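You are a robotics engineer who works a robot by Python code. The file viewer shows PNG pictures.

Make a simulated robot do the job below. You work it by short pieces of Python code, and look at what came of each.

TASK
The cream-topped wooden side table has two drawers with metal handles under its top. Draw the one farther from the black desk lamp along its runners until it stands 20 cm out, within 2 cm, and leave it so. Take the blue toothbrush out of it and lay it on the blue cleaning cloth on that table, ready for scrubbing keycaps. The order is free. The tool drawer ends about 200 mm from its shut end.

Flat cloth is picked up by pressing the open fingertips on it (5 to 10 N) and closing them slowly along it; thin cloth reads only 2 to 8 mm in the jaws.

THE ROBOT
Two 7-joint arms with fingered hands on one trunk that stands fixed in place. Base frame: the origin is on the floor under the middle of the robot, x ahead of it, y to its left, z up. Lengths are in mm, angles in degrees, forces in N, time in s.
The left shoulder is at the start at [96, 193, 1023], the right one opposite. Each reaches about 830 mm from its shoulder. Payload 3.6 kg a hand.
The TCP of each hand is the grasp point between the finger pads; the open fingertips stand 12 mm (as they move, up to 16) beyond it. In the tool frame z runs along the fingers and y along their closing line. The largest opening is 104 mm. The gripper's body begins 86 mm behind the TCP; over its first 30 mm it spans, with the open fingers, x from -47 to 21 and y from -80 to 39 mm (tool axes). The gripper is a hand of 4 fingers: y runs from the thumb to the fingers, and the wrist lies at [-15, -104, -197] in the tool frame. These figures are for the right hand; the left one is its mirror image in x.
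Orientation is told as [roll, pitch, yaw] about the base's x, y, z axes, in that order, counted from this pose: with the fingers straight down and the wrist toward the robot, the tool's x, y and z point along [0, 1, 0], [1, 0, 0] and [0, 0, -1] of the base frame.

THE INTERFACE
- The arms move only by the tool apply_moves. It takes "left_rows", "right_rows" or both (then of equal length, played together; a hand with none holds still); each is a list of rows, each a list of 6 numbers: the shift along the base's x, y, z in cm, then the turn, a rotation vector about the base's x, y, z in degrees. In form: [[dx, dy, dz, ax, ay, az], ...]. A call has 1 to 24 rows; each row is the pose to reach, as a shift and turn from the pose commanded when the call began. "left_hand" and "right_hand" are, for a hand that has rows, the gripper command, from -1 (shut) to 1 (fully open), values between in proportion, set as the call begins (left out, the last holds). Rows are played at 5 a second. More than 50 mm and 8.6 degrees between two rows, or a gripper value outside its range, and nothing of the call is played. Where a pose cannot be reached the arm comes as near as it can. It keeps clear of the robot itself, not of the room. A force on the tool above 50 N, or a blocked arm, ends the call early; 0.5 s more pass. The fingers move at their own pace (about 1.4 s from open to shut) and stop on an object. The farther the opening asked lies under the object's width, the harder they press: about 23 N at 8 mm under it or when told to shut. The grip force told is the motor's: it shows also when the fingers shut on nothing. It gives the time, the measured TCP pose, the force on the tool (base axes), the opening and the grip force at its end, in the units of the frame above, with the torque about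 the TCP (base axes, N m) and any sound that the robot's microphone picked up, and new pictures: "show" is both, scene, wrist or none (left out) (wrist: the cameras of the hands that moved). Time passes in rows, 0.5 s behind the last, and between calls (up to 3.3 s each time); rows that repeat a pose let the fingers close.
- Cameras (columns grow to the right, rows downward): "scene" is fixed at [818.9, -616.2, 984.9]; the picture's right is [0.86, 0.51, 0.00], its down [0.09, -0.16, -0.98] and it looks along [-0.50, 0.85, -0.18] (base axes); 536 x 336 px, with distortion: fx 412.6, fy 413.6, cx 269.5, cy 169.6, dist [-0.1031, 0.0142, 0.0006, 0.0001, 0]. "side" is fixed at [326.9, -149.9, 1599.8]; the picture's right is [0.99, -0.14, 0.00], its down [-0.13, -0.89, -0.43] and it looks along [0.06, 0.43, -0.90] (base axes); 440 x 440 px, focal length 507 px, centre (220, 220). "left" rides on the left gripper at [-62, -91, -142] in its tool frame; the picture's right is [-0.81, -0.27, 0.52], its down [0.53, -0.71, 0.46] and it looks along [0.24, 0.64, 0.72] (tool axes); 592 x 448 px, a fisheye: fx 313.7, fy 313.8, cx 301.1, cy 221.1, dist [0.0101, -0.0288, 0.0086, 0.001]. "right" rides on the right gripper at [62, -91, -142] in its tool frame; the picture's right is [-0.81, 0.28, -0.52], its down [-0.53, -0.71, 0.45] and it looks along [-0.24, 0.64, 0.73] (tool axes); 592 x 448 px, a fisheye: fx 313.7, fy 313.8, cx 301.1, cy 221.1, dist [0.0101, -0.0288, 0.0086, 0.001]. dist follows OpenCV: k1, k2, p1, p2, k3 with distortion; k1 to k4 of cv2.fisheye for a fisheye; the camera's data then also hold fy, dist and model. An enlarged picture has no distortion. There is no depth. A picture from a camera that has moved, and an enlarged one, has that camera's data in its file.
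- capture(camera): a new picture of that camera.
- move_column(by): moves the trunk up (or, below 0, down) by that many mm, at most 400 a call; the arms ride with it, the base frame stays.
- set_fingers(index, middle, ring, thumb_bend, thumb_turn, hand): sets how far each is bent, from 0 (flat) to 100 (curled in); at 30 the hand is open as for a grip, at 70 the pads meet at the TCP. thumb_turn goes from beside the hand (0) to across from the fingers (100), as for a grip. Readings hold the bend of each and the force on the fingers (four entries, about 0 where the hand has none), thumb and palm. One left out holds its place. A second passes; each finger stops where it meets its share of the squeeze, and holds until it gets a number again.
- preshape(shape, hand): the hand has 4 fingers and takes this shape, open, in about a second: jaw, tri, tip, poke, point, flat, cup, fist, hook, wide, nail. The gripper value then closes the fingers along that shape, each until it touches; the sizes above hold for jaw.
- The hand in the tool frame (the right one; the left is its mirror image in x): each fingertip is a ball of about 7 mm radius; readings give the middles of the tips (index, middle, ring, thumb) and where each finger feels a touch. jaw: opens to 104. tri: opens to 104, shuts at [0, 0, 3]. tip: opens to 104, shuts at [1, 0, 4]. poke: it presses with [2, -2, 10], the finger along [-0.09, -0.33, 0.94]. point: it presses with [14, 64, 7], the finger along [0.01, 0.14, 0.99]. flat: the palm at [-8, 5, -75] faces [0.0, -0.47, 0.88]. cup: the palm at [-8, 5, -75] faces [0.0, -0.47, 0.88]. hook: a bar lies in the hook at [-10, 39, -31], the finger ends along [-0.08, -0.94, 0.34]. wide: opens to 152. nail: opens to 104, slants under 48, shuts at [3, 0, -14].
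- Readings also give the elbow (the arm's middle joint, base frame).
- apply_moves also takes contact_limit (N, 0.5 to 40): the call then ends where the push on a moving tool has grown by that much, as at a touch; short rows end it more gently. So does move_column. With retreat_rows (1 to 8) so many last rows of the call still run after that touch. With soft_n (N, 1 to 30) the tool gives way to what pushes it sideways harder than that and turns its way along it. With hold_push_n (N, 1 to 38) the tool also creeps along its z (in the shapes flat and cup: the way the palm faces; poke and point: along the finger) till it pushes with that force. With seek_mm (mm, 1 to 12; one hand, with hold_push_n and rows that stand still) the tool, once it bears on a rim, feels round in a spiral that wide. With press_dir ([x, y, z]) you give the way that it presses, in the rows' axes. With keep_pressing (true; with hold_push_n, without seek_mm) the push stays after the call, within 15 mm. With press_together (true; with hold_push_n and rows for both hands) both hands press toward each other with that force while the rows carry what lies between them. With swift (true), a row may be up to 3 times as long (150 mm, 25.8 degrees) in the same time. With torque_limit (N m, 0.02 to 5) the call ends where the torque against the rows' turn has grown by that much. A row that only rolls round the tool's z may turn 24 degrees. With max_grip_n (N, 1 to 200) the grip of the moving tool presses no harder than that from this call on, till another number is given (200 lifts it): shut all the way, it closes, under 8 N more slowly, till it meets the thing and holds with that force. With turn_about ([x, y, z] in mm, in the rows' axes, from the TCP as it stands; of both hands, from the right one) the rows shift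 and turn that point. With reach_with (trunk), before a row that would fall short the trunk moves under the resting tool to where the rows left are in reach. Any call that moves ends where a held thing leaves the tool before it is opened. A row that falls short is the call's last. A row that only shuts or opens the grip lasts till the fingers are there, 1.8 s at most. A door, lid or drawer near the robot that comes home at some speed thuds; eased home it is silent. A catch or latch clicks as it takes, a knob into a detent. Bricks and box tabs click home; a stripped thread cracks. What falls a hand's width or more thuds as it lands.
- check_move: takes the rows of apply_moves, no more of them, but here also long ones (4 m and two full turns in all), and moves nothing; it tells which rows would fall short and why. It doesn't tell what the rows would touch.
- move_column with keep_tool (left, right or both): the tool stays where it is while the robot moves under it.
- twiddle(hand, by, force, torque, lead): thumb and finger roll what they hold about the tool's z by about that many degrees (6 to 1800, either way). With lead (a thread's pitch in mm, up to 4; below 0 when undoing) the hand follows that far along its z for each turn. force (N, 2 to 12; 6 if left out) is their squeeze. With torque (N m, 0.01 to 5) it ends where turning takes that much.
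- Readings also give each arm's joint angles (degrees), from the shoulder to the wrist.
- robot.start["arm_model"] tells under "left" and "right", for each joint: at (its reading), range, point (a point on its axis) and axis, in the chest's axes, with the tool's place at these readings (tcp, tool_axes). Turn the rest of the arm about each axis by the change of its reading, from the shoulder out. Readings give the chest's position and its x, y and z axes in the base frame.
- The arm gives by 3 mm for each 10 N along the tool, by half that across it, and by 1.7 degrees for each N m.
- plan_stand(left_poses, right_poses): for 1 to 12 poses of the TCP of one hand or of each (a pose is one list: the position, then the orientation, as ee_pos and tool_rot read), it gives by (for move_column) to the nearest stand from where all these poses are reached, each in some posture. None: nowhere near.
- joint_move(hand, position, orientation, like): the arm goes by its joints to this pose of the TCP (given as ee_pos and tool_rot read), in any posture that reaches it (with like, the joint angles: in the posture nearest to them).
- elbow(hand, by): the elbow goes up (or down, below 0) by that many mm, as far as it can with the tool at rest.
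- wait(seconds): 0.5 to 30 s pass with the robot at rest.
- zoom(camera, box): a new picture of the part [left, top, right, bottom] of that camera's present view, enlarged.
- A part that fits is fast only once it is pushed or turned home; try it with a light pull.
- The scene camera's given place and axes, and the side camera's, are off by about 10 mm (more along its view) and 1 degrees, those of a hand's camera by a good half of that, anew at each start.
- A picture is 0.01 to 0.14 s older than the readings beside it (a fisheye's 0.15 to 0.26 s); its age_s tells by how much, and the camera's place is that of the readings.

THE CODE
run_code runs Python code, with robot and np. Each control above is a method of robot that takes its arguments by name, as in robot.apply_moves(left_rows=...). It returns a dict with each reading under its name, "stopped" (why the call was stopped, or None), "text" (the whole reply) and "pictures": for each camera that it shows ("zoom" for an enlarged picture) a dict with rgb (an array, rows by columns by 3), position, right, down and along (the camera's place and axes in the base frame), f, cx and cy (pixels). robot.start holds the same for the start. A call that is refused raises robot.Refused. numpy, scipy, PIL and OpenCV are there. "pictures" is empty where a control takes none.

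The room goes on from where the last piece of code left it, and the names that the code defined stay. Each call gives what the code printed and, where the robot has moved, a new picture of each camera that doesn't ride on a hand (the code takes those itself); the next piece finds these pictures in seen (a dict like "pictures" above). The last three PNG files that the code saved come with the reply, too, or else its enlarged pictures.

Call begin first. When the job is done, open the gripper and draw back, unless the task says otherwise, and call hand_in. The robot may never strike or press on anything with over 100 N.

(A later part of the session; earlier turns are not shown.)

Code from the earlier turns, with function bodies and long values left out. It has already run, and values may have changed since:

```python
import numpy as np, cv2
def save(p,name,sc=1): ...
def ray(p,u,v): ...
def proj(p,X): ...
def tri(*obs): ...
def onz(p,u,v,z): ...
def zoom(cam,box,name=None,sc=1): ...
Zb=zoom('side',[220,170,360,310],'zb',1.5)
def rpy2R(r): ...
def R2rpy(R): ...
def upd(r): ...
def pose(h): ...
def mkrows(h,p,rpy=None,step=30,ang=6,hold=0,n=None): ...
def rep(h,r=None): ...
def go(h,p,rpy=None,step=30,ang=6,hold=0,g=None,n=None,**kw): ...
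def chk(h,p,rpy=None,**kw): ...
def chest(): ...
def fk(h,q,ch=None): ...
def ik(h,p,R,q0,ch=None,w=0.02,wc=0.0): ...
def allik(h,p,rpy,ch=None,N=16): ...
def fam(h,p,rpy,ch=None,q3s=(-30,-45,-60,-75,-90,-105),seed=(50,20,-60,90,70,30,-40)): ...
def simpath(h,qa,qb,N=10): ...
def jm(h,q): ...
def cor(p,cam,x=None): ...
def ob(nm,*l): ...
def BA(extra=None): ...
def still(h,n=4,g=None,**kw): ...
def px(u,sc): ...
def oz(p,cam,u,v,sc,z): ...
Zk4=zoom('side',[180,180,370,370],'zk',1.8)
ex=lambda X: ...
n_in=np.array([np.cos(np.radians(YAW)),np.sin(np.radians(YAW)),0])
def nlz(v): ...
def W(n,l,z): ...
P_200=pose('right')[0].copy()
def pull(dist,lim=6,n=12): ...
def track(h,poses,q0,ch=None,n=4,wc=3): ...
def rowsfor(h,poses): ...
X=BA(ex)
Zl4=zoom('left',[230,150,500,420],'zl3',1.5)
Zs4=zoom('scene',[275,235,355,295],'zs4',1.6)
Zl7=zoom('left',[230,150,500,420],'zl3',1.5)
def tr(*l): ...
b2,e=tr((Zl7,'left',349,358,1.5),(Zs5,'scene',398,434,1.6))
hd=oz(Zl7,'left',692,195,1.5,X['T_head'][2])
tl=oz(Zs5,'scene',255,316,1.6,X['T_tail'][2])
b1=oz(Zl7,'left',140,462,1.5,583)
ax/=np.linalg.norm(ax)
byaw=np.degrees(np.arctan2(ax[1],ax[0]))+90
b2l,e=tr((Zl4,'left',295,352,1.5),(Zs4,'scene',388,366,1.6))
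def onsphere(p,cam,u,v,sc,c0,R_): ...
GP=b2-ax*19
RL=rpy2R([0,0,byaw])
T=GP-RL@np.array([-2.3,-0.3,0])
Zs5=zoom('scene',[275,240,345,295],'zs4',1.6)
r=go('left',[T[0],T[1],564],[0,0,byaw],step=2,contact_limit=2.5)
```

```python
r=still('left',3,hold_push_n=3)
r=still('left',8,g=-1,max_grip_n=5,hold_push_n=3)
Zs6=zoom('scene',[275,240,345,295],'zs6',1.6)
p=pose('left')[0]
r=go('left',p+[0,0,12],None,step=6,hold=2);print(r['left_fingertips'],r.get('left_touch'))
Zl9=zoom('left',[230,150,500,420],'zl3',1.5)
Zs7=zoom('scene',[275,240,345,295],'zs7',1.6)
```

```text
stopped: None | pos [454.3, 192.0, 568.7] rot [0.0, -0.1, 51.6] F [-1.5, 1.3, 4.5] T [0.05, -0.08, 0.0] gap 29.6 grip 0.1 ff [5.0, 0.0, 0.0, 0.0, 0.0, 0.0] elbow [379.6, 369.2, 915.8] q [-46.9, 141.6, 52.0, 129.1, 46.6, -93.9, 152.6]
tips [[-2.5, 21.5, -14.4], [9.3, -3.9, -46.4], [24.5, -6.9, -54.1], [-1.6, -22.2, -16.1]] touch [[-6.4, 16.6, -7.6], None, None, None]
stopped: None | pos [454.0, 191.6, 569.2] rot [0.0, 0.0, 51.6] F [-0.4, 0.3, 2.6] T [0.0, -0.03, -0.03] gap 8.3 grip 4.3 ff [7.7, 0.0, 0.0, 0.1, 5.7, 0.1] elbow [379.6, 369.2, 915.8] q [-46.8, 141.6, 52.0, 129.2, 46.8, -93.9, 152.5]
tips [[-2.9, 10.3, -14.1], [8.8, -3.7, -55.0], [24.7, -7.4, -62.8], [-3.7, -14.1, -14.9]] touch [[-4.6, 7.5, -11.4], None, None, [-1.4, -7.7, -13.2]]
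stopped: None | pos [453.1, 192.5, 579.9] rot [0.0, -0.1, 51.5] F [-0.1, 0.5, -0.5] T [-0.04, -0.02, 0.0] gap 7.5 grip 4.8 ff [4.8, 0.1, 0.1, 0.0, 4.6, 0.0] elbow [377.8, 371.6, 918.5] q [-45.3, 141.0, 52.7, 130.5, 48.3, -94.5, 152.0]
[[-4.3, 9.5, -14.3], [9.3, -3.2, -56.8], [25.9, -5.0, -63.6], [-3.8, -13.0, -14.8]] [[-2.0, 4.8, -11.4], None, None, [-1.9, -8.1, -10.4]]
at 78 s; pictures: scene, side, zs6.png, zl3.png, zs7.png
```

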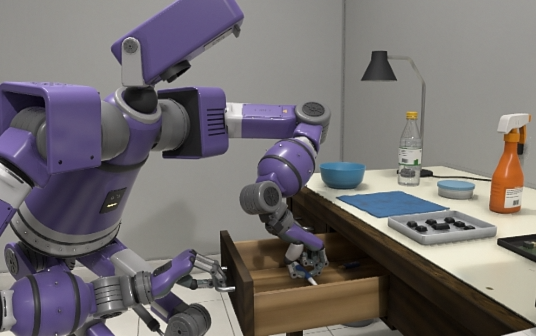

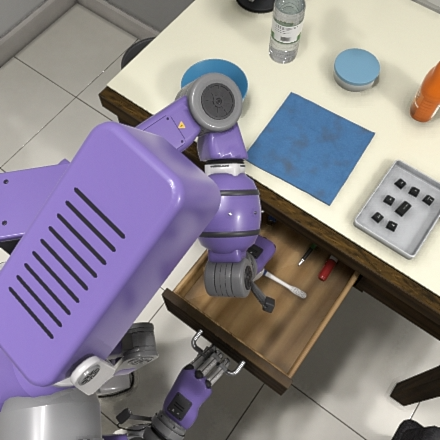

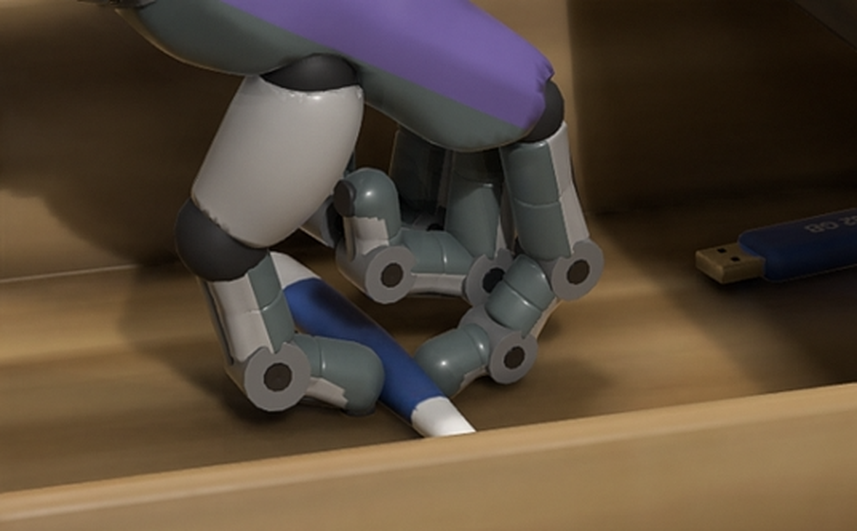

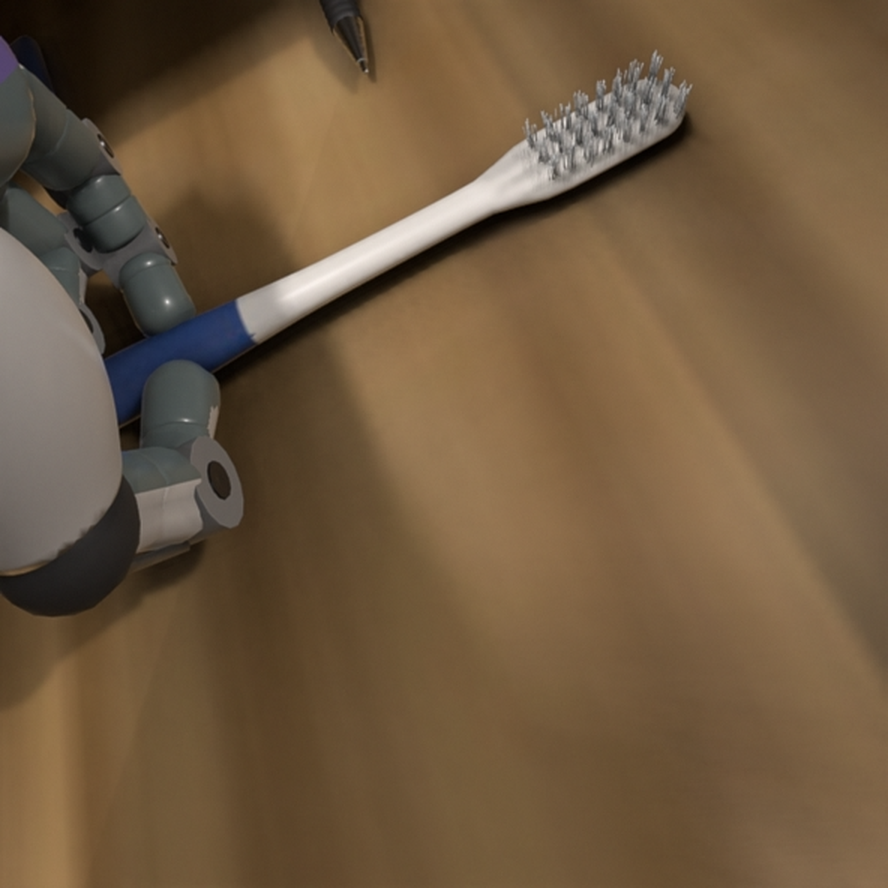

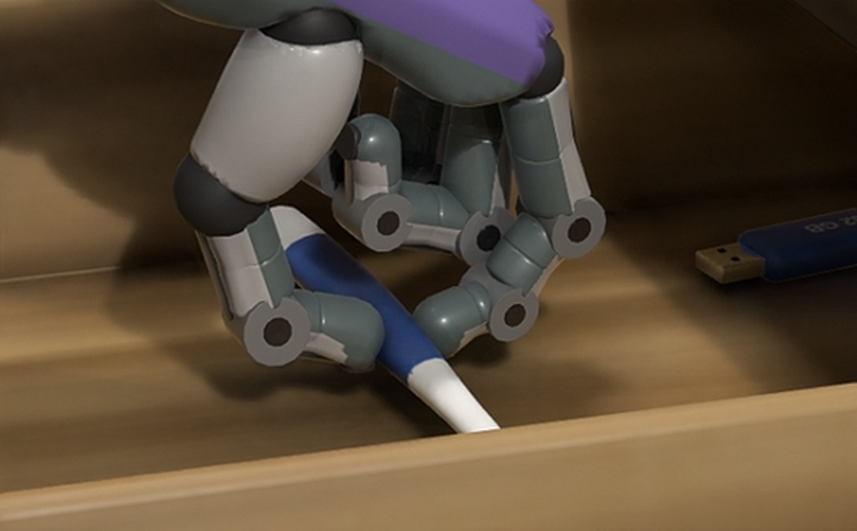

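```python
def rel(h,ds,**kw):
    rows=[[float(x) for x in list(np.array(d)/10)+[0,0,0]] for d in ds]
    r=upd(robot.apply_moves(**{h+'_rows':rows},**kw));rep(h,r);print(r[h+'_fingertips'],r.get(h+'_touch'));return r
r=rel('left',[W(-8,0,4),W(-16,0,6),W(-8,0,0),W(0,0,0),W(-8,-8,6),W(0,0,0),W(0,0,8),W(0,0,0),W(0,0,0)])
r=upd(robot.wait(seconds=3));rep('left',r);print(r['left_fingertips'],r.get('left_touch'))
Zl10=zoom('left',[230,150,500,420])
Zs8=zoom('scene',[275,240,345,295],'zs7',1.6)
save(np.hstack([Zl9['rgb'][:420],Zl10['rgb'][:420]]),'cmp',1.3)
```

```text
stopped: None | pos [454.1, 193.3, 580.4] rot [0.1, -0.1, 51.5] F [0.0, -0.9, -0.7] T [-0.01, -0.03, -0.01] gap 7.5 grip 5.2 ff [4.8, 0.0, 0.0, 0.0, 4.6, 0.0] elbow [378.8, 371.0, 925.1] q [-45.1, 141.0, 52.4, 130.4, 48.3, -94.3, 152.0]
[[-4.3, 9.5, -14.3], [9.3, -3.2, -56.8], [25.9, -5.0, -63.6], [-3.8, -13.0, -14.8]] [[-2.7, 4.4, -12.4], None, None, [-1.8, -7.4, -10.8]]
stopped: None | pos [454.0, 193.2, 580.6] rot [0.0, -0.1, 51.5] F [0.3, -0.9, -0.1] T [0.03, -0.04, 0.04] gap 7.4 grip 5.3 ff [4.3, 0.0, 0.0, 0.1, 4.0, 0.0] elbow [378.8, 371.0, 925.1] q [-45.1, 141.1, 52.4, 130.4, 48.3, -94.3, 152.0]
[[-4.3, 9.5, -14.3], [9.3, -3.2, -56.8], [25.6, -4.3, -63.9], [-3.8, -13.0, -14.8]] [[-2.9, 4.8, -12.5], None, None, [-2.5, -7.9, -12.1]]
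at 83 s; pictures: scene, side, zs7.png, cmp.png
```

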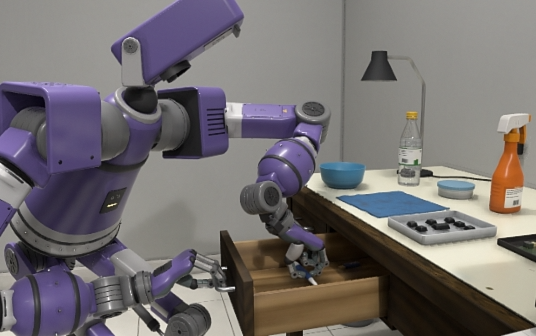

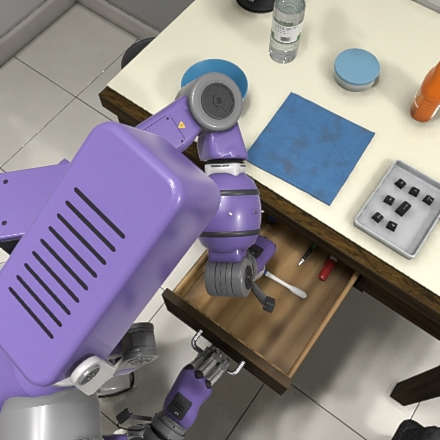

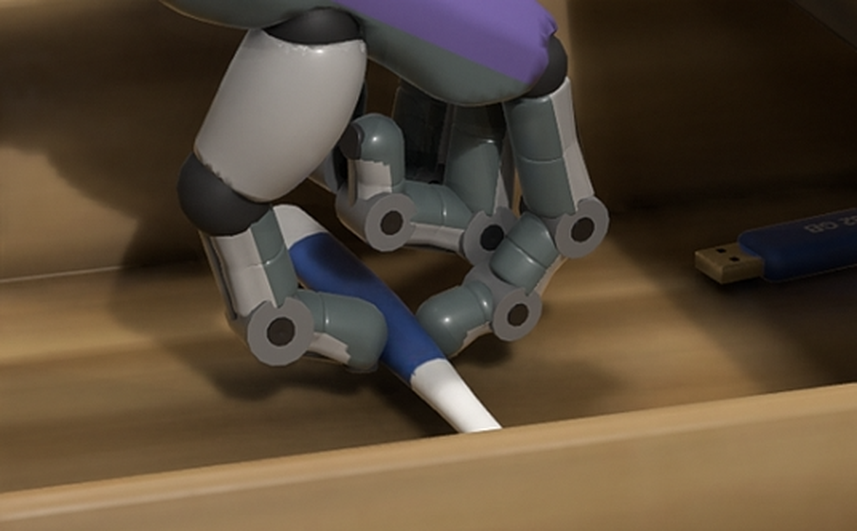

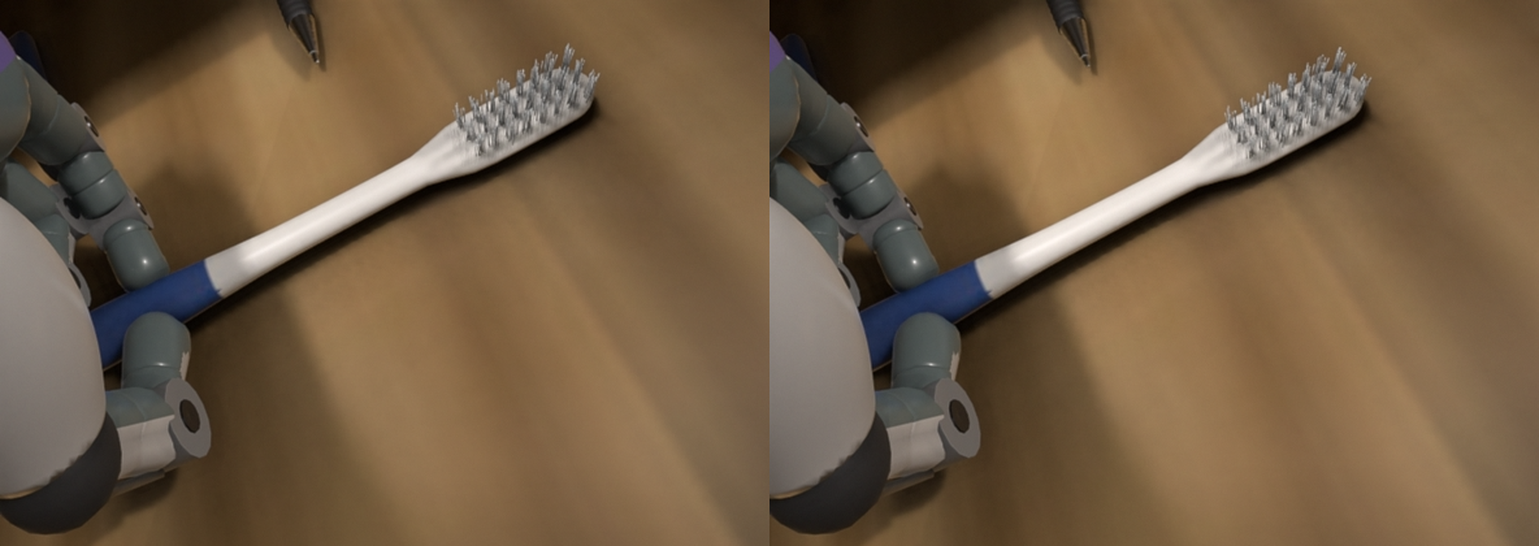

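```python
p=pose('left')[0]
r=go('left',p+[0,0,40]-n_in*8,None,step=8,contact_limit=5);print(r['left_fingertips'],r.get('left_touch'))
if not r['stopped']:
    p=pose('left')[0]
    r=go('left',[p[0],p[1],772],None,step=8,hold=1,contact_limit=5);print(r['left_fingertips'],r.get('left_touch'))
L3=robot.capture(camera='left')['pictures']['left'];save(L3,'l1',1.6)
Zs9=zoom('scene',[260,140,400,240],'zs7',1.6)
```

```text
stopped: None | pos [447.3, 187.0, 619.8] rot [0.0, -0.1, 51.5] F [-0.3, 0.7, -0.5] T [-0.05, 0.01, -0.02] gap 7.4 grip 4.5 ff [4.3, 0.0, 0.0, 0.0, 3.9, 0.0] elbow [375.4, 373.5, 948.2] q [-40.2, 140.3, 55.5, 135.1, 54.4, -97.6, 151.7]
[[-4.3, 9.5, -14.3], [9.3, -3.2, -56.8], [25.6, -4.3, -63.9], [-3.8, -13.0, -14.8]] [[-2.5, 5.8, -11.6], None, None, [-2.4, -8.6, -11.2]]
stopped: None | pos [448.7, 186.9, 771.3] rot [0.2, 0.0, 51.4] F [-0.7, 0.1, -0.3] T [-0.02, 0.01, 0.01] gap 7.3 grip 5.5 ff [4.3, 0.0, 0.1, 0.1, 3.9, 0.0] elbow [334.3, 393.5, 1038.9] q [-18.6, 135.1, 68.3, 138.9, 80.4, -103.5, 140.0]
[[-4.3, 9.5, -14.3], [9.3, -3.2, -56.8], [25.6, -4.3, -63.9], [-3.8, -13.0, -14.8]] [[-1.4, 5.2, -11.7], None, None, [-1.9, -8.7, -11.3]]
at 92 s; pictures: scene, side, l1.png, zs7.png
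```

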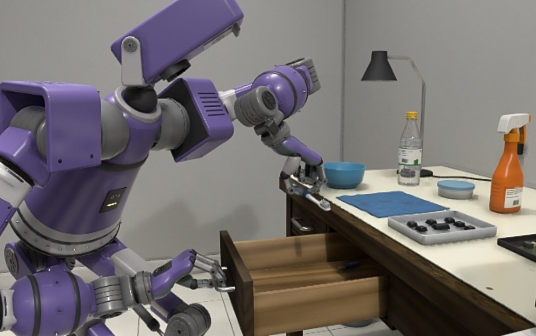

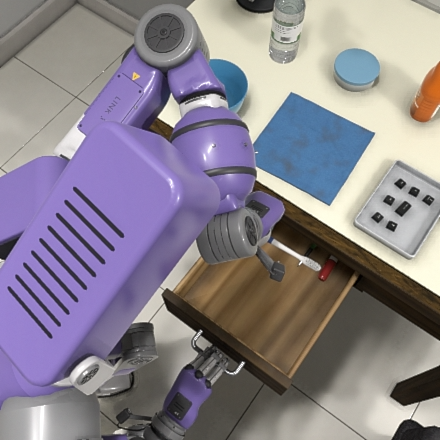

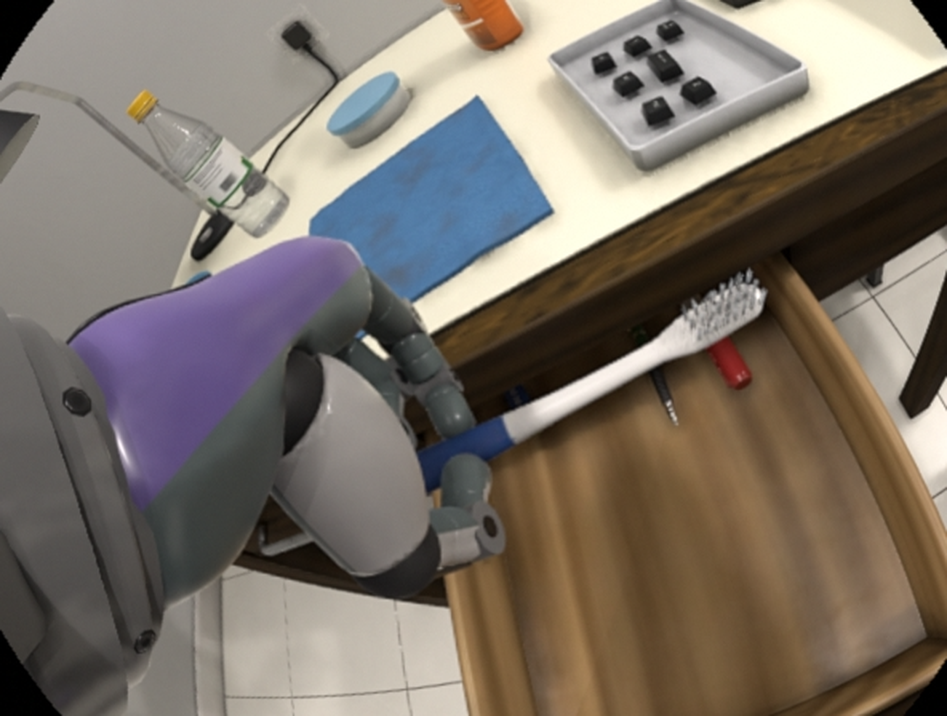

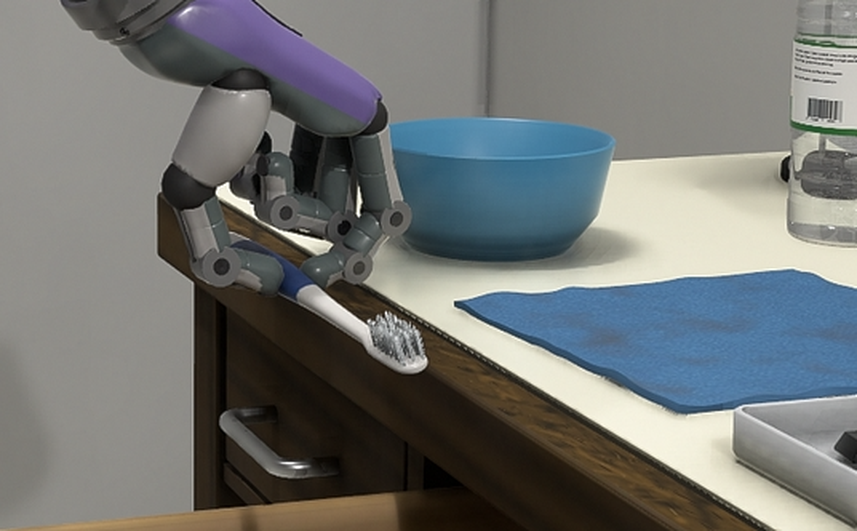

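```python
CC=np.mean([X[k] for k in('C1','C2','C3','C4')],0);print(CC)
mid=[515,290,774]
chk('left',[CC[0]+2,CC[1]+21,772],[0,0,5],step=30)
r=go('left',mid,[0,0,30],step=8,ang=2,contact_limit=5);print(r['left_fingertips'],r.get('left_touch'))
if not r['stopped']:
    r=go('left',[CC[0]+2,CC[1]+21,768],[0,0,5],step=8,ang=2,hold=1,contact_limit=5);print(r['left_fingertips'],r.get('left_touch'))
L3=robot.capture(camera='left')['pictures']['left'];save(L3,'l1',1.6)
Zs9=zoom('scene',[330,150,460,240],'zs7',1.6)
```

```text
[584.7 384.5 734.7]
every row is in reach
left fingertips at the last pose, as now bent (base frame): [[596.0, 403.0, 787.0], [582.0, 415.0, 830.0], [579.0, 431.0, 837.0], [573.0, 402.0, 788.0]]
stopped: None | pos [513.6, 289.2, 775.0] rot [-0.4, 0.0, 30.3] F [0.6, 0.5, 0.1] T [0.01, -0.01, 0.0] gap 7.3 grip 4.5 ff [4.2, 0.1, 0.1, 0.0, 4.0, 0.0] elbow [235.4, 476.3, 992.1] q [-13.7, 109.9, 60.4, 130.8, 63.3, -84.4, 91.1]
[[-4.3, 9.5, -14.3], [9.3, -3.2, -56.8], [25.6, -4.3, -63.9], [-3.8, -13.0, -14.8]] [[-2.4, 4.5, -10.8], None, None, [-2.6, -7.6, -11.4]]
stopped: None | pos [587.6, 407.2, 767.3] rot [0.1, -0.1, 5.0] F [-0.8, -0.1, -0.6] T [0.02, -0.02, 0.01] gap 7.4 grip 4.5 ff [4.9, 0.0, 0.0, 0.1, 4.4, 0.0] elbow [203.1, 495.8, 961.0] q [-15.7, 101.8, 59.4, 101.9, 77.4, -57.5, 32.5]
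[[-3.9, 9.1, -13.9], [9.3, -3.2, -56.8], [25.6, -4.3, -63.9], [-4.2, -14.6, -15.2]] [[-2.8, 4.9, -11.0], None, None, [-1.8, -8.0, -12.2]]
at 103 s; pictures: scene, side, l1.png, zs7.png
```

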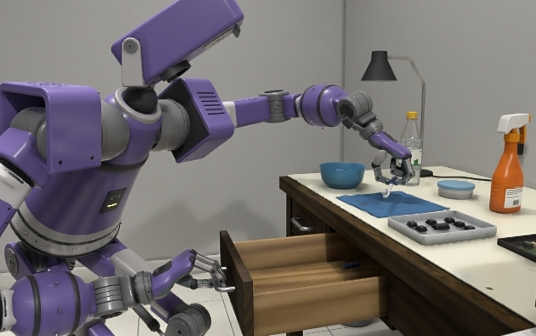

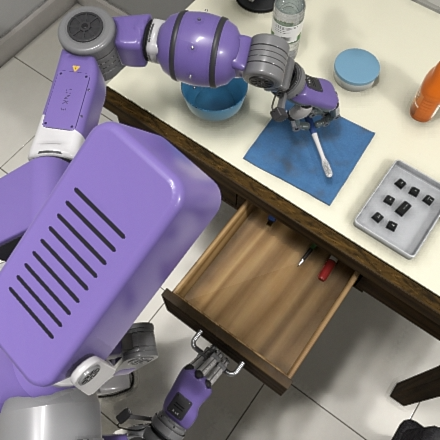

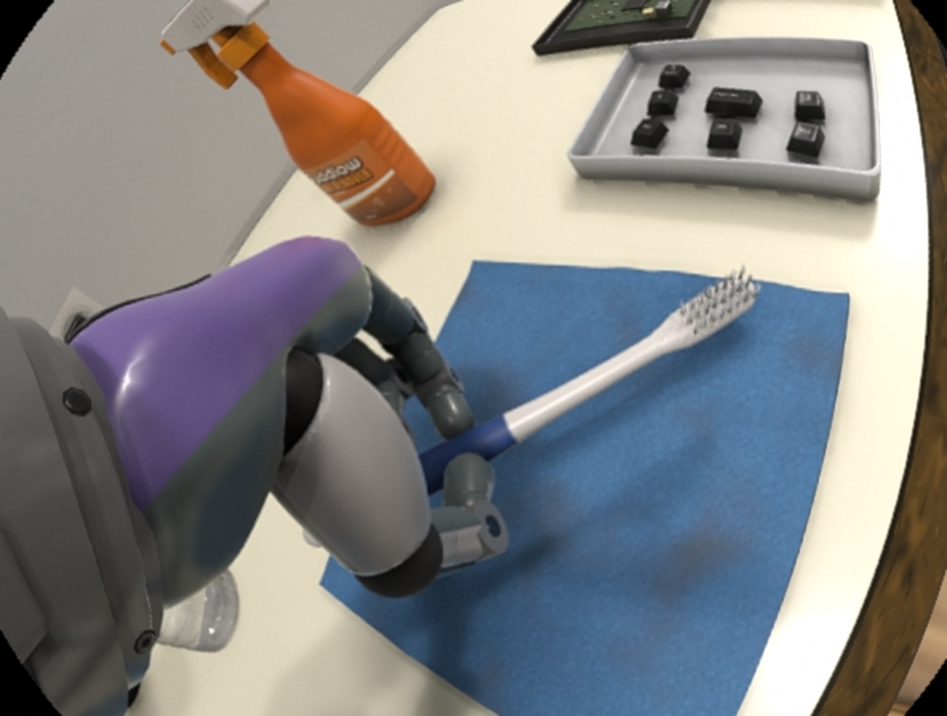

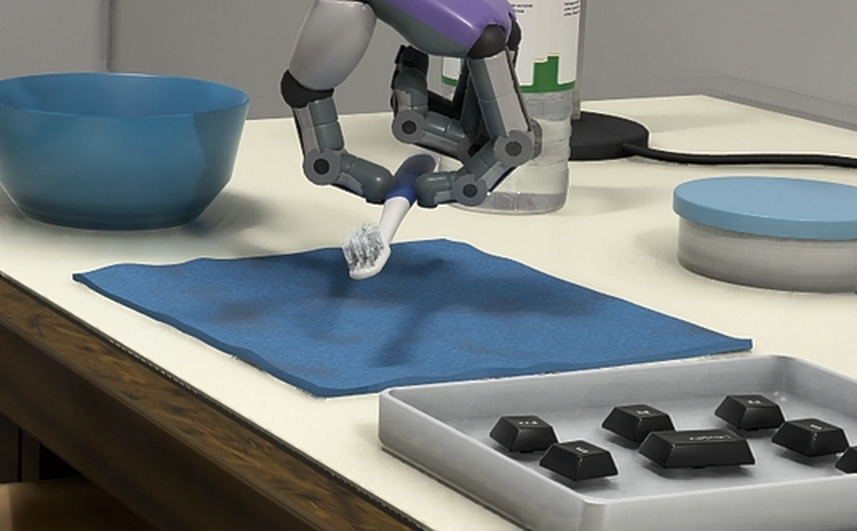

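```python
p=pose('left')[0]
r=go('left',[586.7,405.5,742],None,step=6,contact_limit=3);print(r['left_fingertips'],r.get('left_touch'))
r=go('left',[586.7,405.5,721],None,step=1.5,contact_limit=2);print(r['left_fingertips'],r.get('left_touch'))
Zs9=zoom('scene',[360,170,430,220],'zs7',1.6)
Zl11=zoom('left',[230,140,510,420],'zl3',1.5)
```

```text
stopped: None | pos [586.8, 404.9, 744.3] rot [0.0, -0.1, 5.0] F [-0.5, 0.9, 0.2] T [-0.01, 0.0, 0.02] gap 7.3 grip 4.8 ff [4.6, 0.0, 0.1, 0.1, 4.3, 0.1] elbow [204.4, 493.9, 957.1] q [-17.9, 101.7, 57.4, 102.6, 74.9, -53.9, 34.7]
[[-3.9, 9.1, -13.9], [9.3, -3.2, -56.8], [25.6, -4.3, -63.9], [-4.2, -14.6, -15.2]] [[-1.9, 4.5, -11.2], None, None, [-1.6, -8.5, -11.2]]
stopped: stopped in row 15 (left hand): the force on the tool changed by as much as was asked; the commanded pose now lies on the row's line, as far along as the tool got | pos [586.3, 405.1, 724.8] rot [0.0, -0.1, 5.0] F [0.2, 0.4, 1.5] T [-0.02, 0.03, 0.01] gap 7.5 grip 4.7 ff [6.2, 0.0, 0.1, 0.1, 5.8, 0.0] elbow [207.3, 494.0, 955.1] q [-19.4, 101.8, 56.0, 102.5, 73.4, -51.1, 35.8]
[[-3.9, 9.1, -13.9], [9.3, -3.2, -56.8], [25.6, -4.3, -63.9], [-2.6, -13.0, -15.2]] [[-2.0, 3.9, -10.4], None, None, [-0.4, -8.0, -11.2]]
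at 108 s; pictures: scene, side, zs7.png, zl3.png
```

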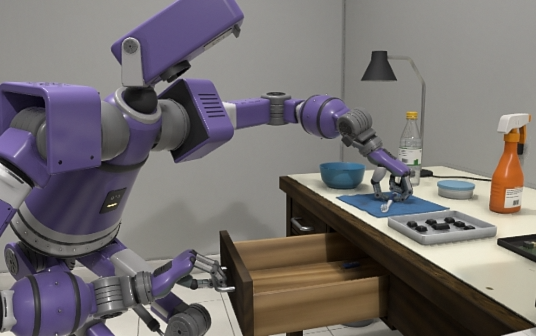

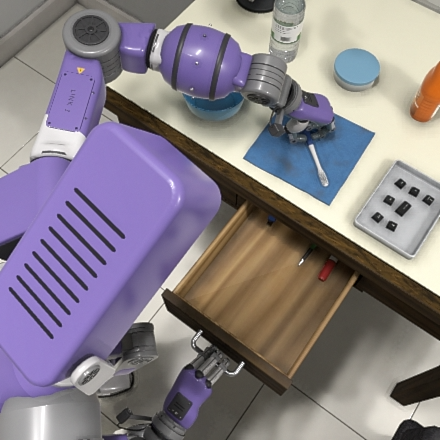

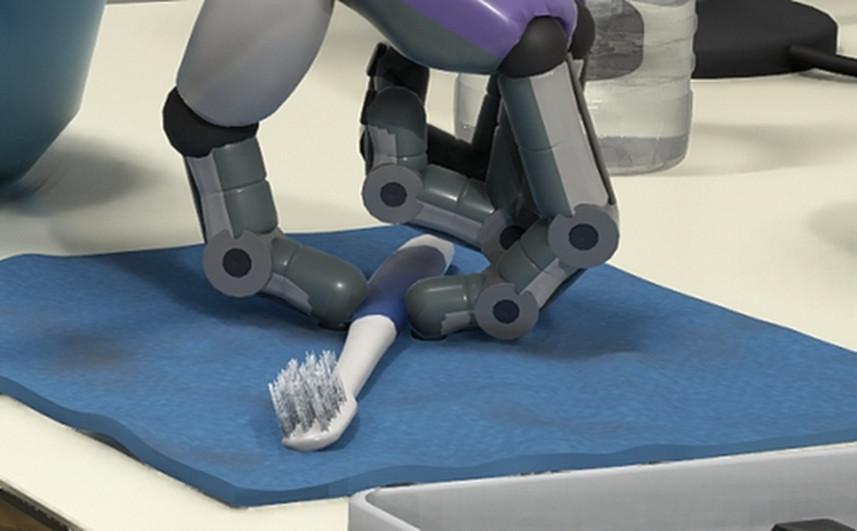

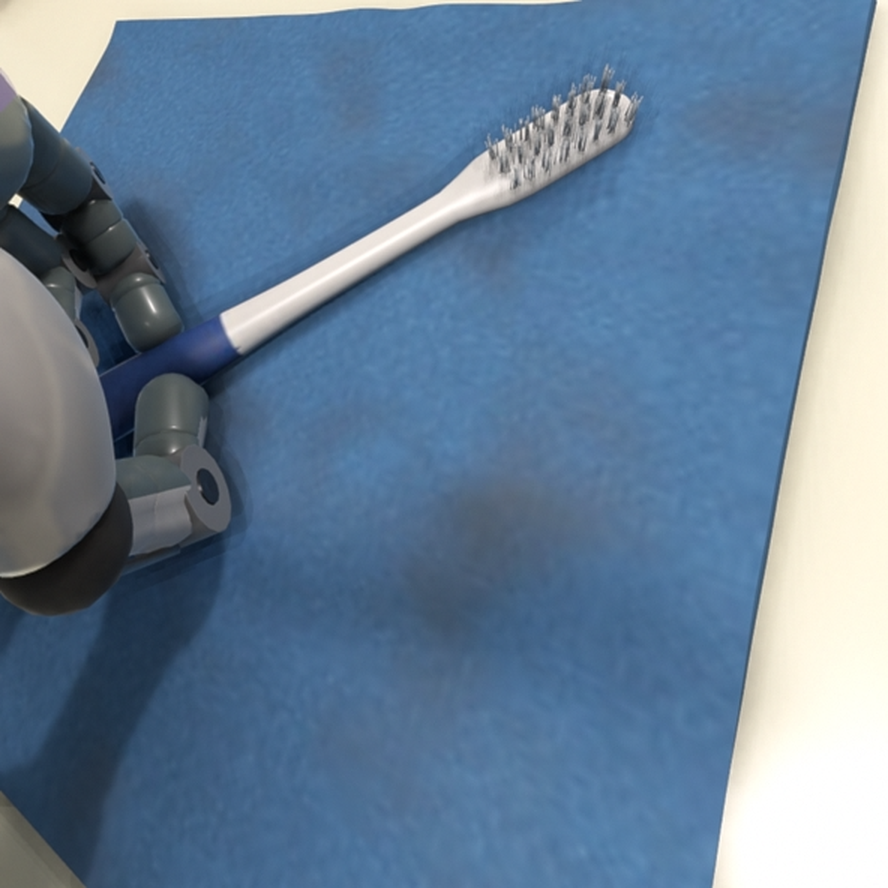

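```python
r=rel('left',[[0,0,1.5],[0,0,1.5]])
r=still('left',5,g=-0.45)
Zs9=zoom('scene',[360,170,430,220],'zs7',1.6)
p=pose('left')[0]
r=go('left',p+[0,0,20],None,step=5,contact_limit=3)
r=go('left',p+[-10,0,110],None,step=20,hold=1)
L4=robot.capture(camera='left')['pictures']['left'];save(L4,'l1',1.6)
Zs10=zoom('scene',[330,160,460,240],'zs8',1.6)
```

```text
stopped: None | pos [586.0, 404.5, 727.0] rot [0.0, -0.1, 5.0] F [0.6, -0.3, 0.2] T [-0.02, 0.03, -0.02] gap 7.5 grip 5.7 ff [6.1, 0.0, 0.1, 0.0, 5.7, 0.1] elbow [205.1, 492.0, 954.7] q [-19.2, 101.6, 56.0, 102.8, 73.4, -51.5, 35.8]
[[-3.9, 9.1, -13.9], [9.3, -3.2, -56.8], [25.6, -4.3, -63.9], [-2.6, -13.0, -15.2]] [[-1.7, 4.4, -11.2], None, None, [-1.0, -8.0, -10.5]]
stopped: None | pos [586.1, 404.5, 727.1] rot [0.0, -0.1, 5.0] F [-0.1, 0.1, -0.1] T [-0.05, 0.07, 0.01] gap 27.9 grip 0.0 ff [0.1, 0.0, 0.0, 0.0, 0.0, 0.0] elbow [205.1, 492.0, 954.7] q [-19.1, 101.7, 56.0, 102.8, 73.4, -51.5, 35.8]
tips [[-1.9, 21.4, -13.2], [8.5, -3.5, -47.1], [25.1, -7.1, -55.7], [-2.0, -21.3, -14.2]] touch None
stopped: None | pos [585.3, 405.2, 746.6] rot [0.1, -0.1, 5.0] F [1.0, 0.1, 1.1] T [0.01, -0.04, 0.01] gap 27.9 grip 0.1 ff [0.1, 0.1, 0.0, 0.0, 0.0, 0.1] elbow [202.5, 492.8, 957.2] q [-16.8, 101.6, 56.9, 102.6, 75.4, -54.3, 34.4]
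stopped: None | pos [577.0, 404.5, 837.5] rot [0.0, -0.2, 5.0] F [-0.4, -0.8, 0.2] T [0.0, -0.01, 0.0] gap 27.9 grip 0.2 ff [0.0, 0.0, 0.0, 0.1, 0.0, 0.0] elbow [198.4, 490.3, 978.9] q [-6.3, 102.6, 61.1, 101.3, 83.1, -67.4, 29.6]
at 114 s; pictures: scene, side, zs7.png, l1.png, zs8.png
```

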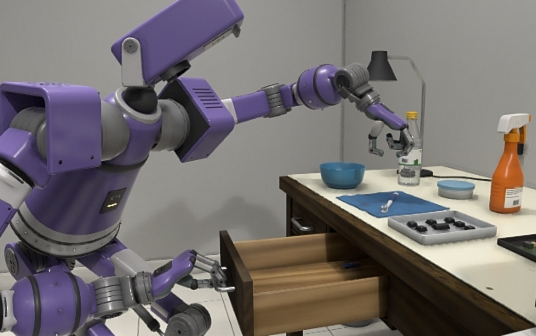

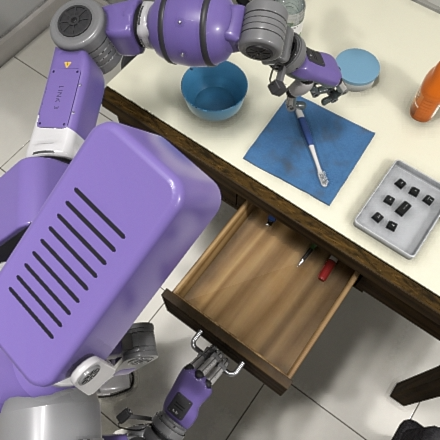

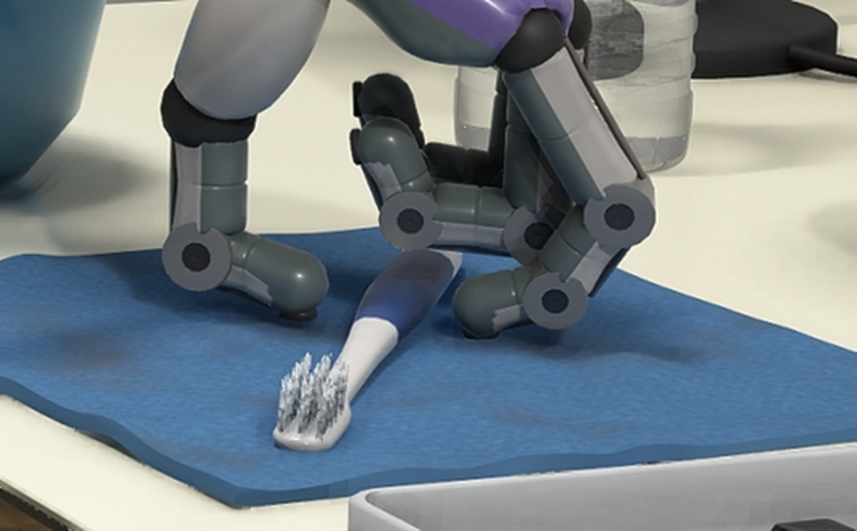

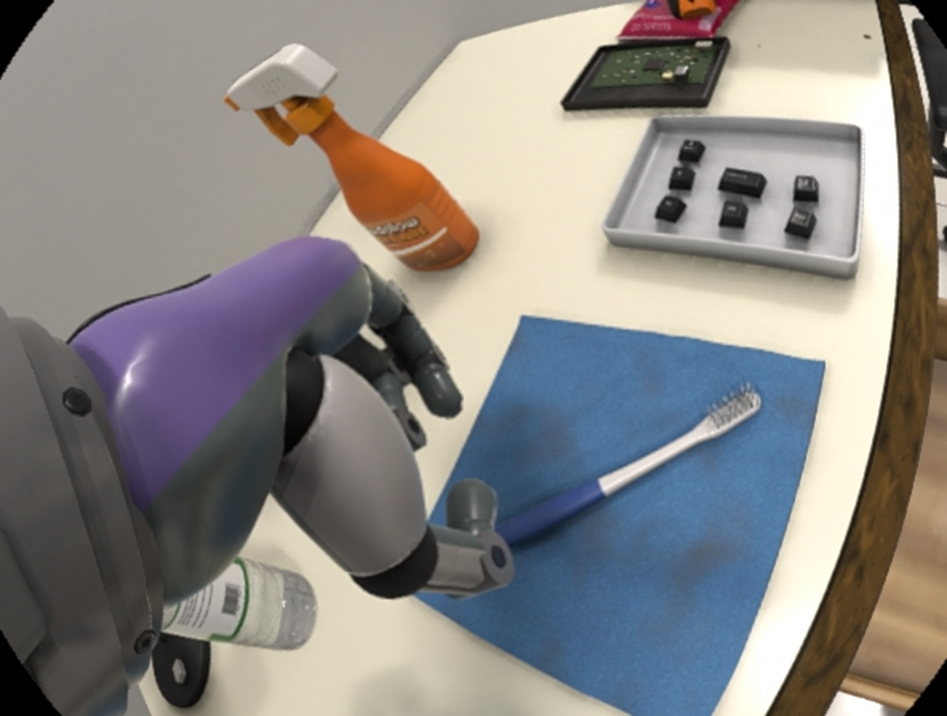

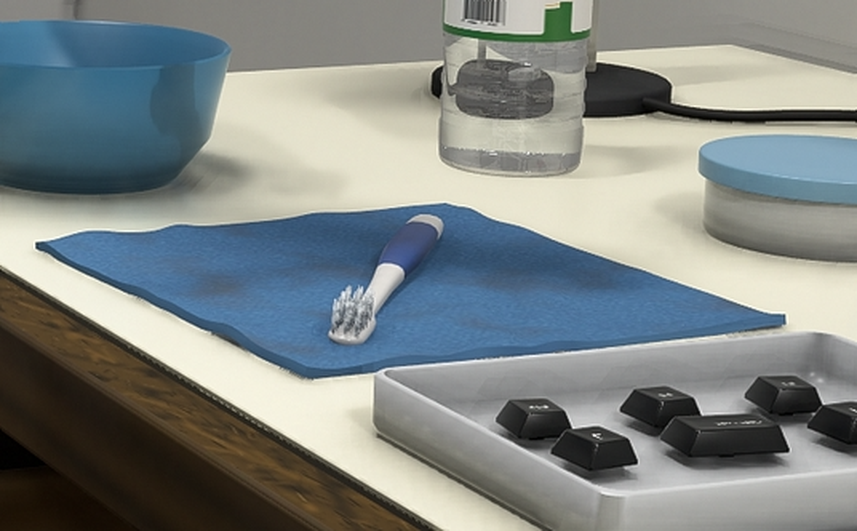

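```python
r=go('left',[470,395,960],[0,0,0],step=20,hold=1)
r=upd(robot.preshape(shape='jaw',hand='left'))
d=nlz(pose('right')[0]-P_200)[0];print(d)
r=pull(d,lim=14,n=20)
Zk6=zoom('side',[180,180,370,370],'zk',1.8)
Zs11=zoom('scene',[245,215,405,335],'zs',1.8)
print(r['right_fingertips'])
```

```text
stopped: None | pos [471.3, 395.3, 960.1] rot [0.0, -0.2, 0.0] F [0.5, -0.2, 0.3] T [0.01, 0.01, 0.01] gap 27.9 grip 0.0 ff [0.0, 0.1, 0.0, 0.0, 0.0, 0.1] elbow [158.1, 500.4, 977.6] q [12.9, 96.0, 70.9, 108.2, 93.7, -93.6, 23.9]
-75.94326829943519
stopped: None | pos [390.3, 79.5, 617.2] rot [-0.6, -63.2, 45.1] F [-2.0, -2.3, -0.1] T [0.06, -0.07, 0.05] gap 0.0 grip 23.1 ff [4.1, 0.0, 0.9, 0.0, 6.0, 0.0] elbow [127.8, -350.5, 655.6] q [41.0, 35.0, -64.7, 119.7, -106.1, -26.9, 117.8]
from 200: [-2.3 -0.7 -2.2] [[7.3, 3.3, -17.3], None, [-28.2, 2.6, -12.3], [1.0, -6.3, -18.4]] []
[[5.8, 3.0, 4.1], [-9.0, -3.0, 0.2], [-27.2, -3.6, -1.8], [1.5, -3.1, 2.3]]
at 123 s; pictures: scene, side, zk.png, zs.png
```

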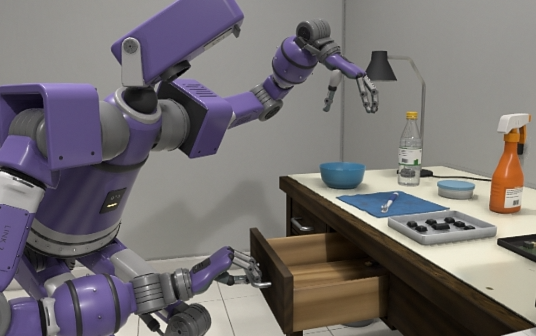

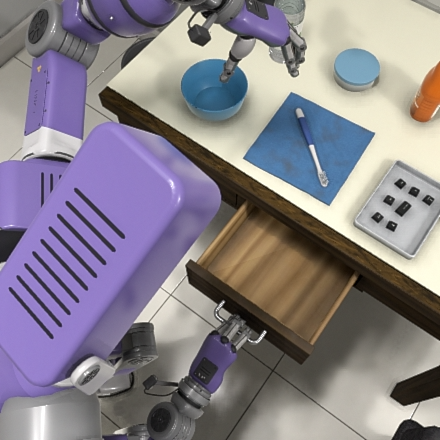

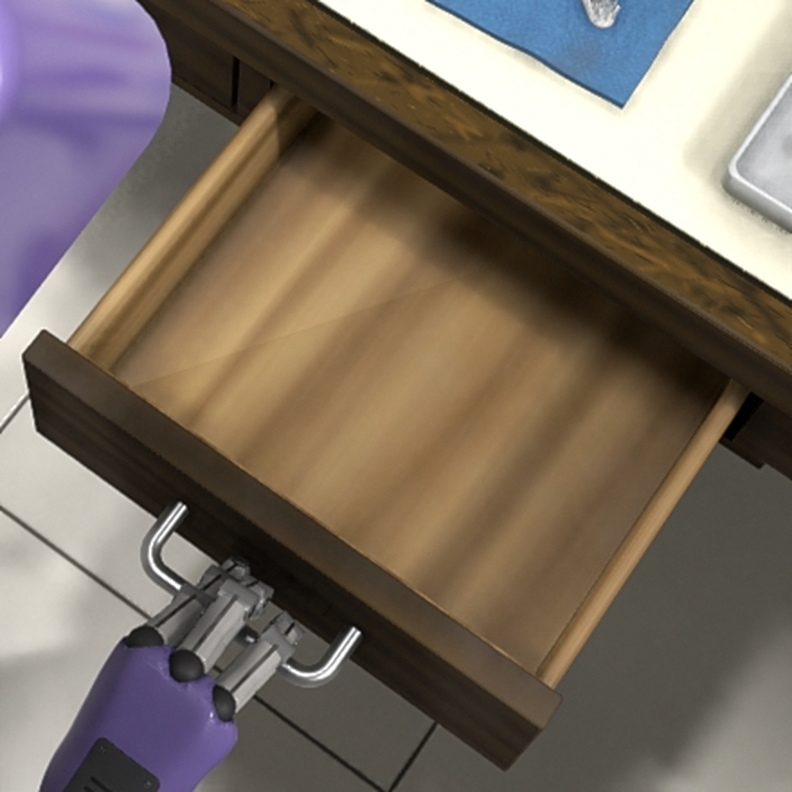

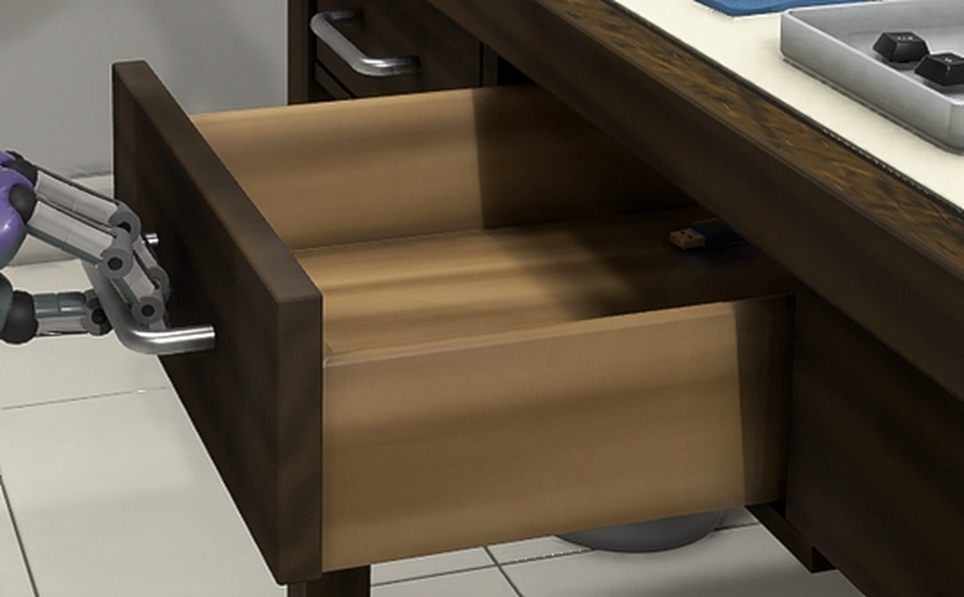

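```python
def travel(Z,l,r_,sc=1.8):
    a0=oz(Zb,'side',262,308,1.5,625);b0=oz(Zb,'side',441,424,1.5,625)
    a1=oz(Z,'side',*l,sc,625);b1=oz(Z,'side',*r_,sc,625)
    o=[(a0-a1)@n_in,(b0-b1)@n_in];print('out',o);return np.mean(o)
travel(Zk4,(164,548),(325,659))
o=travel(Zk6,(150,565),(312,676))
r=pull(-(o-202),lim=14,n=5)
r=still('right',5,g=-0.4)
Zk7=zoom('side',[180,180,370,370],'zk',1.8)
Zs12=zoom('scene',[215,235,315,315],'zs',1.6)
```

```text
out [np.float64(200.90080323393556), np.float64(199.2834359603413)]
out [np.float64(211.3509478853649), np.float64(209.23863829674502)]
stopped: None | pos [395.0, 87.3, 617.0] rot [-0.5, -63.2, 45.1] F [-0.9, -2.3, 0.5] T [0.05, -0.1, 0.06] gap 0.0 grip 23.2 ff [4.1, 0.0, 0.8, 0.0, 6.3, 0.0] elbow [131.2, -343.3, 651.9] q [41.5, 33.6, -64.3, 118.8, -105.2, -26.1, 117.0]
from 200: [ 6.6  1.5 -2.4] [[6.9, 4.0, -17.9], None, [-28.7, 2.0, -13.2], [1.7, -6.5, -18.4]] []
stopped: None | pos [396.8, 87.8, 618.0] rot [-0.4, -63.2, 44.9] F [-0.2, 0.0, 0.2] T [0.0, -0.01, 0.06] gap 29.6 grip 0.1 ff [0.1, 0.0, 0.0, 0.1, 0.0, 0.0] elbow [129.9, -343.1, 653.0] q [41.4, 33.4, -64.0, 118.9, -104.7, -25.8, 116.4]
tips [[6.0, 23.0, 3.6], [-10.8, 23.0, 4.5], [-28.6, 22.7, 1.0], [0.2, -22.9, 3.2]] touch None
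at 127 s; pictures: scene, side, zk.png, zs.png
```

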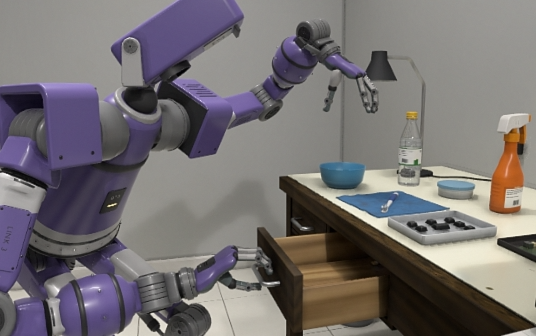

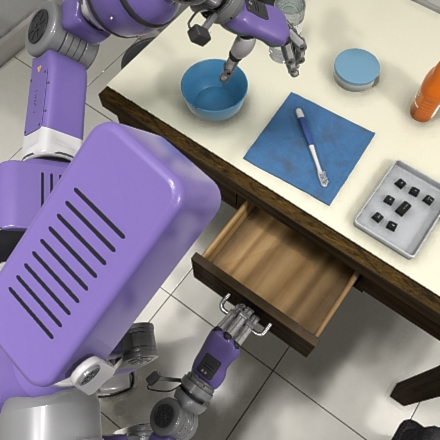

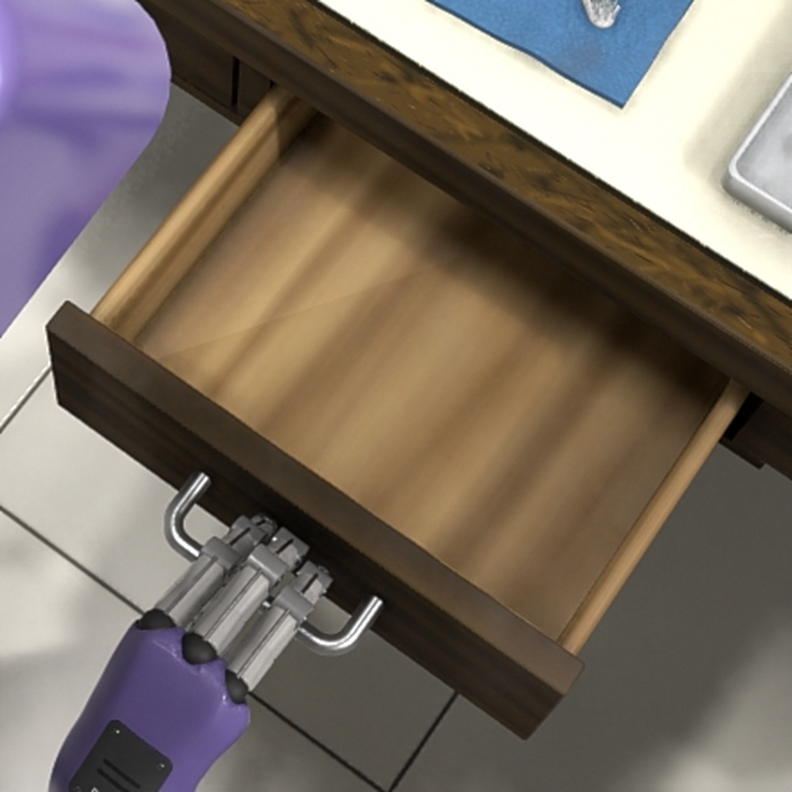

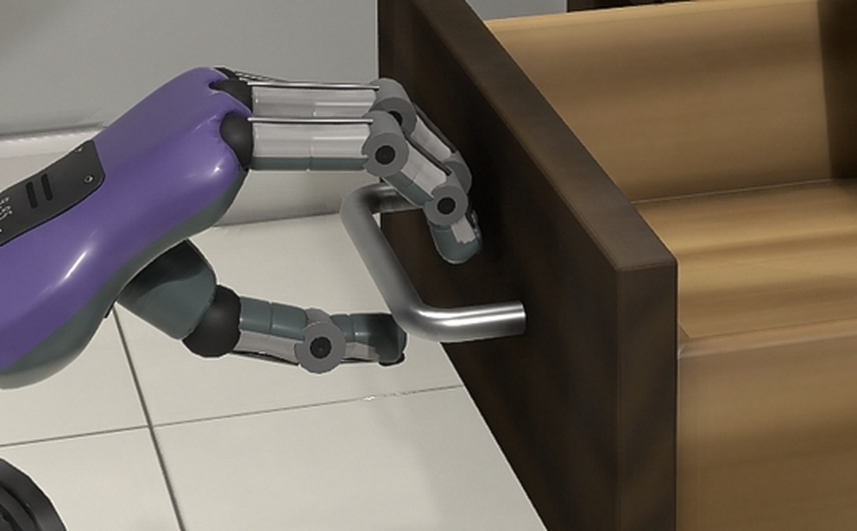

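```python
o=travel(Zk7,(174,534),(335,644))
p=pose('right')[0]
r=go('right',p-n_in*4+[0,0,3],None,step=3,hold=1)
r=still('right',5,g=-1)
d=nlz(pose('right')[0]-P_200)[0];print(d)
r=pull(d+2,lim=10,n=4)
Zk8=zoom('side',[180,180,370,370],'zk0',1.8)
r=still('right',5,g=-0.3)
Zk9=zoom('side',[180,180,370,370],'zk',1.8)
Zs12=zoom('scene',[215,235,315,315],'zs',1.6)
```

```text
out [np.float64(192.67022922442453), np.float64(190.8476887401468)]
stopped: None | pos [394.1, 83.9, 621.6] rot [-0.3, -63.1, 44.9] F [0.5, -0.3, -0.8] T [-0.02, -0.01, -0.03] gap 31.0 grip 0.0 ff [0.0, 0.1, 0.0, 0.0, 0.2, 0.0] elbow [129.6, -346.2, 653.1] q [40.8, 34.0, -63.7, 120.0, -104.2, -25.6, 115.7]
stopped: None | pos [394.2, 84.2, 616.6] rot [-0.4, -62.9, 45.1] F [2.8, 1.2, -0.3] T [0.04, 0.0, -0.01] gap 0.0 grip 23.4 ff [12.8, 0.1, 1.5, 0.1, 19.3, 0.0] elbow [127.1, -345.6, 651.8] q [41.0, 33.9, -63.9, 119.5, -104.4, -25.7, 116.1]
tips [[5.9, 3.2, 2.5], [-11.1, 3.7, 1.4], [-27.7, 6.9, -1.9], [-0.4, -4.7, 1.0]] touch [[5.3, 3.6, -4.4], None, [-27.4, 5.2, -5.6], [0.7, -2.0, -4.7]]
3.8183766184073704
stopped: None | pos [391.6, 81.3, 617.2] rot [-0.4, -63.0, 45.0] F [2.7, 1.1, 0.5] T [0.02, -0.03, 0.03] gap 0.0 grip 23.4 ff [12.7, 0.0, 1.5, 0.0, 19.4, 0.0] elbow [126.7, -349.9, 655.7] q [40.7, 34.8, -64.2, 120.0, -105.0, -26.2, 116.6]
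from 200: [-0.1 -0.4 -2.2] [[5.1, 4.0, -4.5], None, [-26.5, 4.9, -6.9], [0.6, -1.6, -4.7]] []
stopped: None | pos [389.1, 80.8, 621.1] rot [-0.4, -63.1, 44.8] F [-0.1, 0.1, -0.8] T [0.03, 0.01, 0.01] gap 36.1 grip 0.0 ff [0.0, 0.1, 0.0, 0.0, 0.0, 0.0] elbow [127.8, -351.5, 657.2] q [40.4, 35.1, -64.0, 120.6, -104.9, -26.2, 116.3]
tips [[6.3, 24.8, 3.7], [-10.4, 25.3, 4.3], [-26.9, 25.5, 0.0], [-0.3, -26.9, 2.6]] touch None
at 133 s; pictures: scene, side, zk0.png, zk.png, zs.png
```

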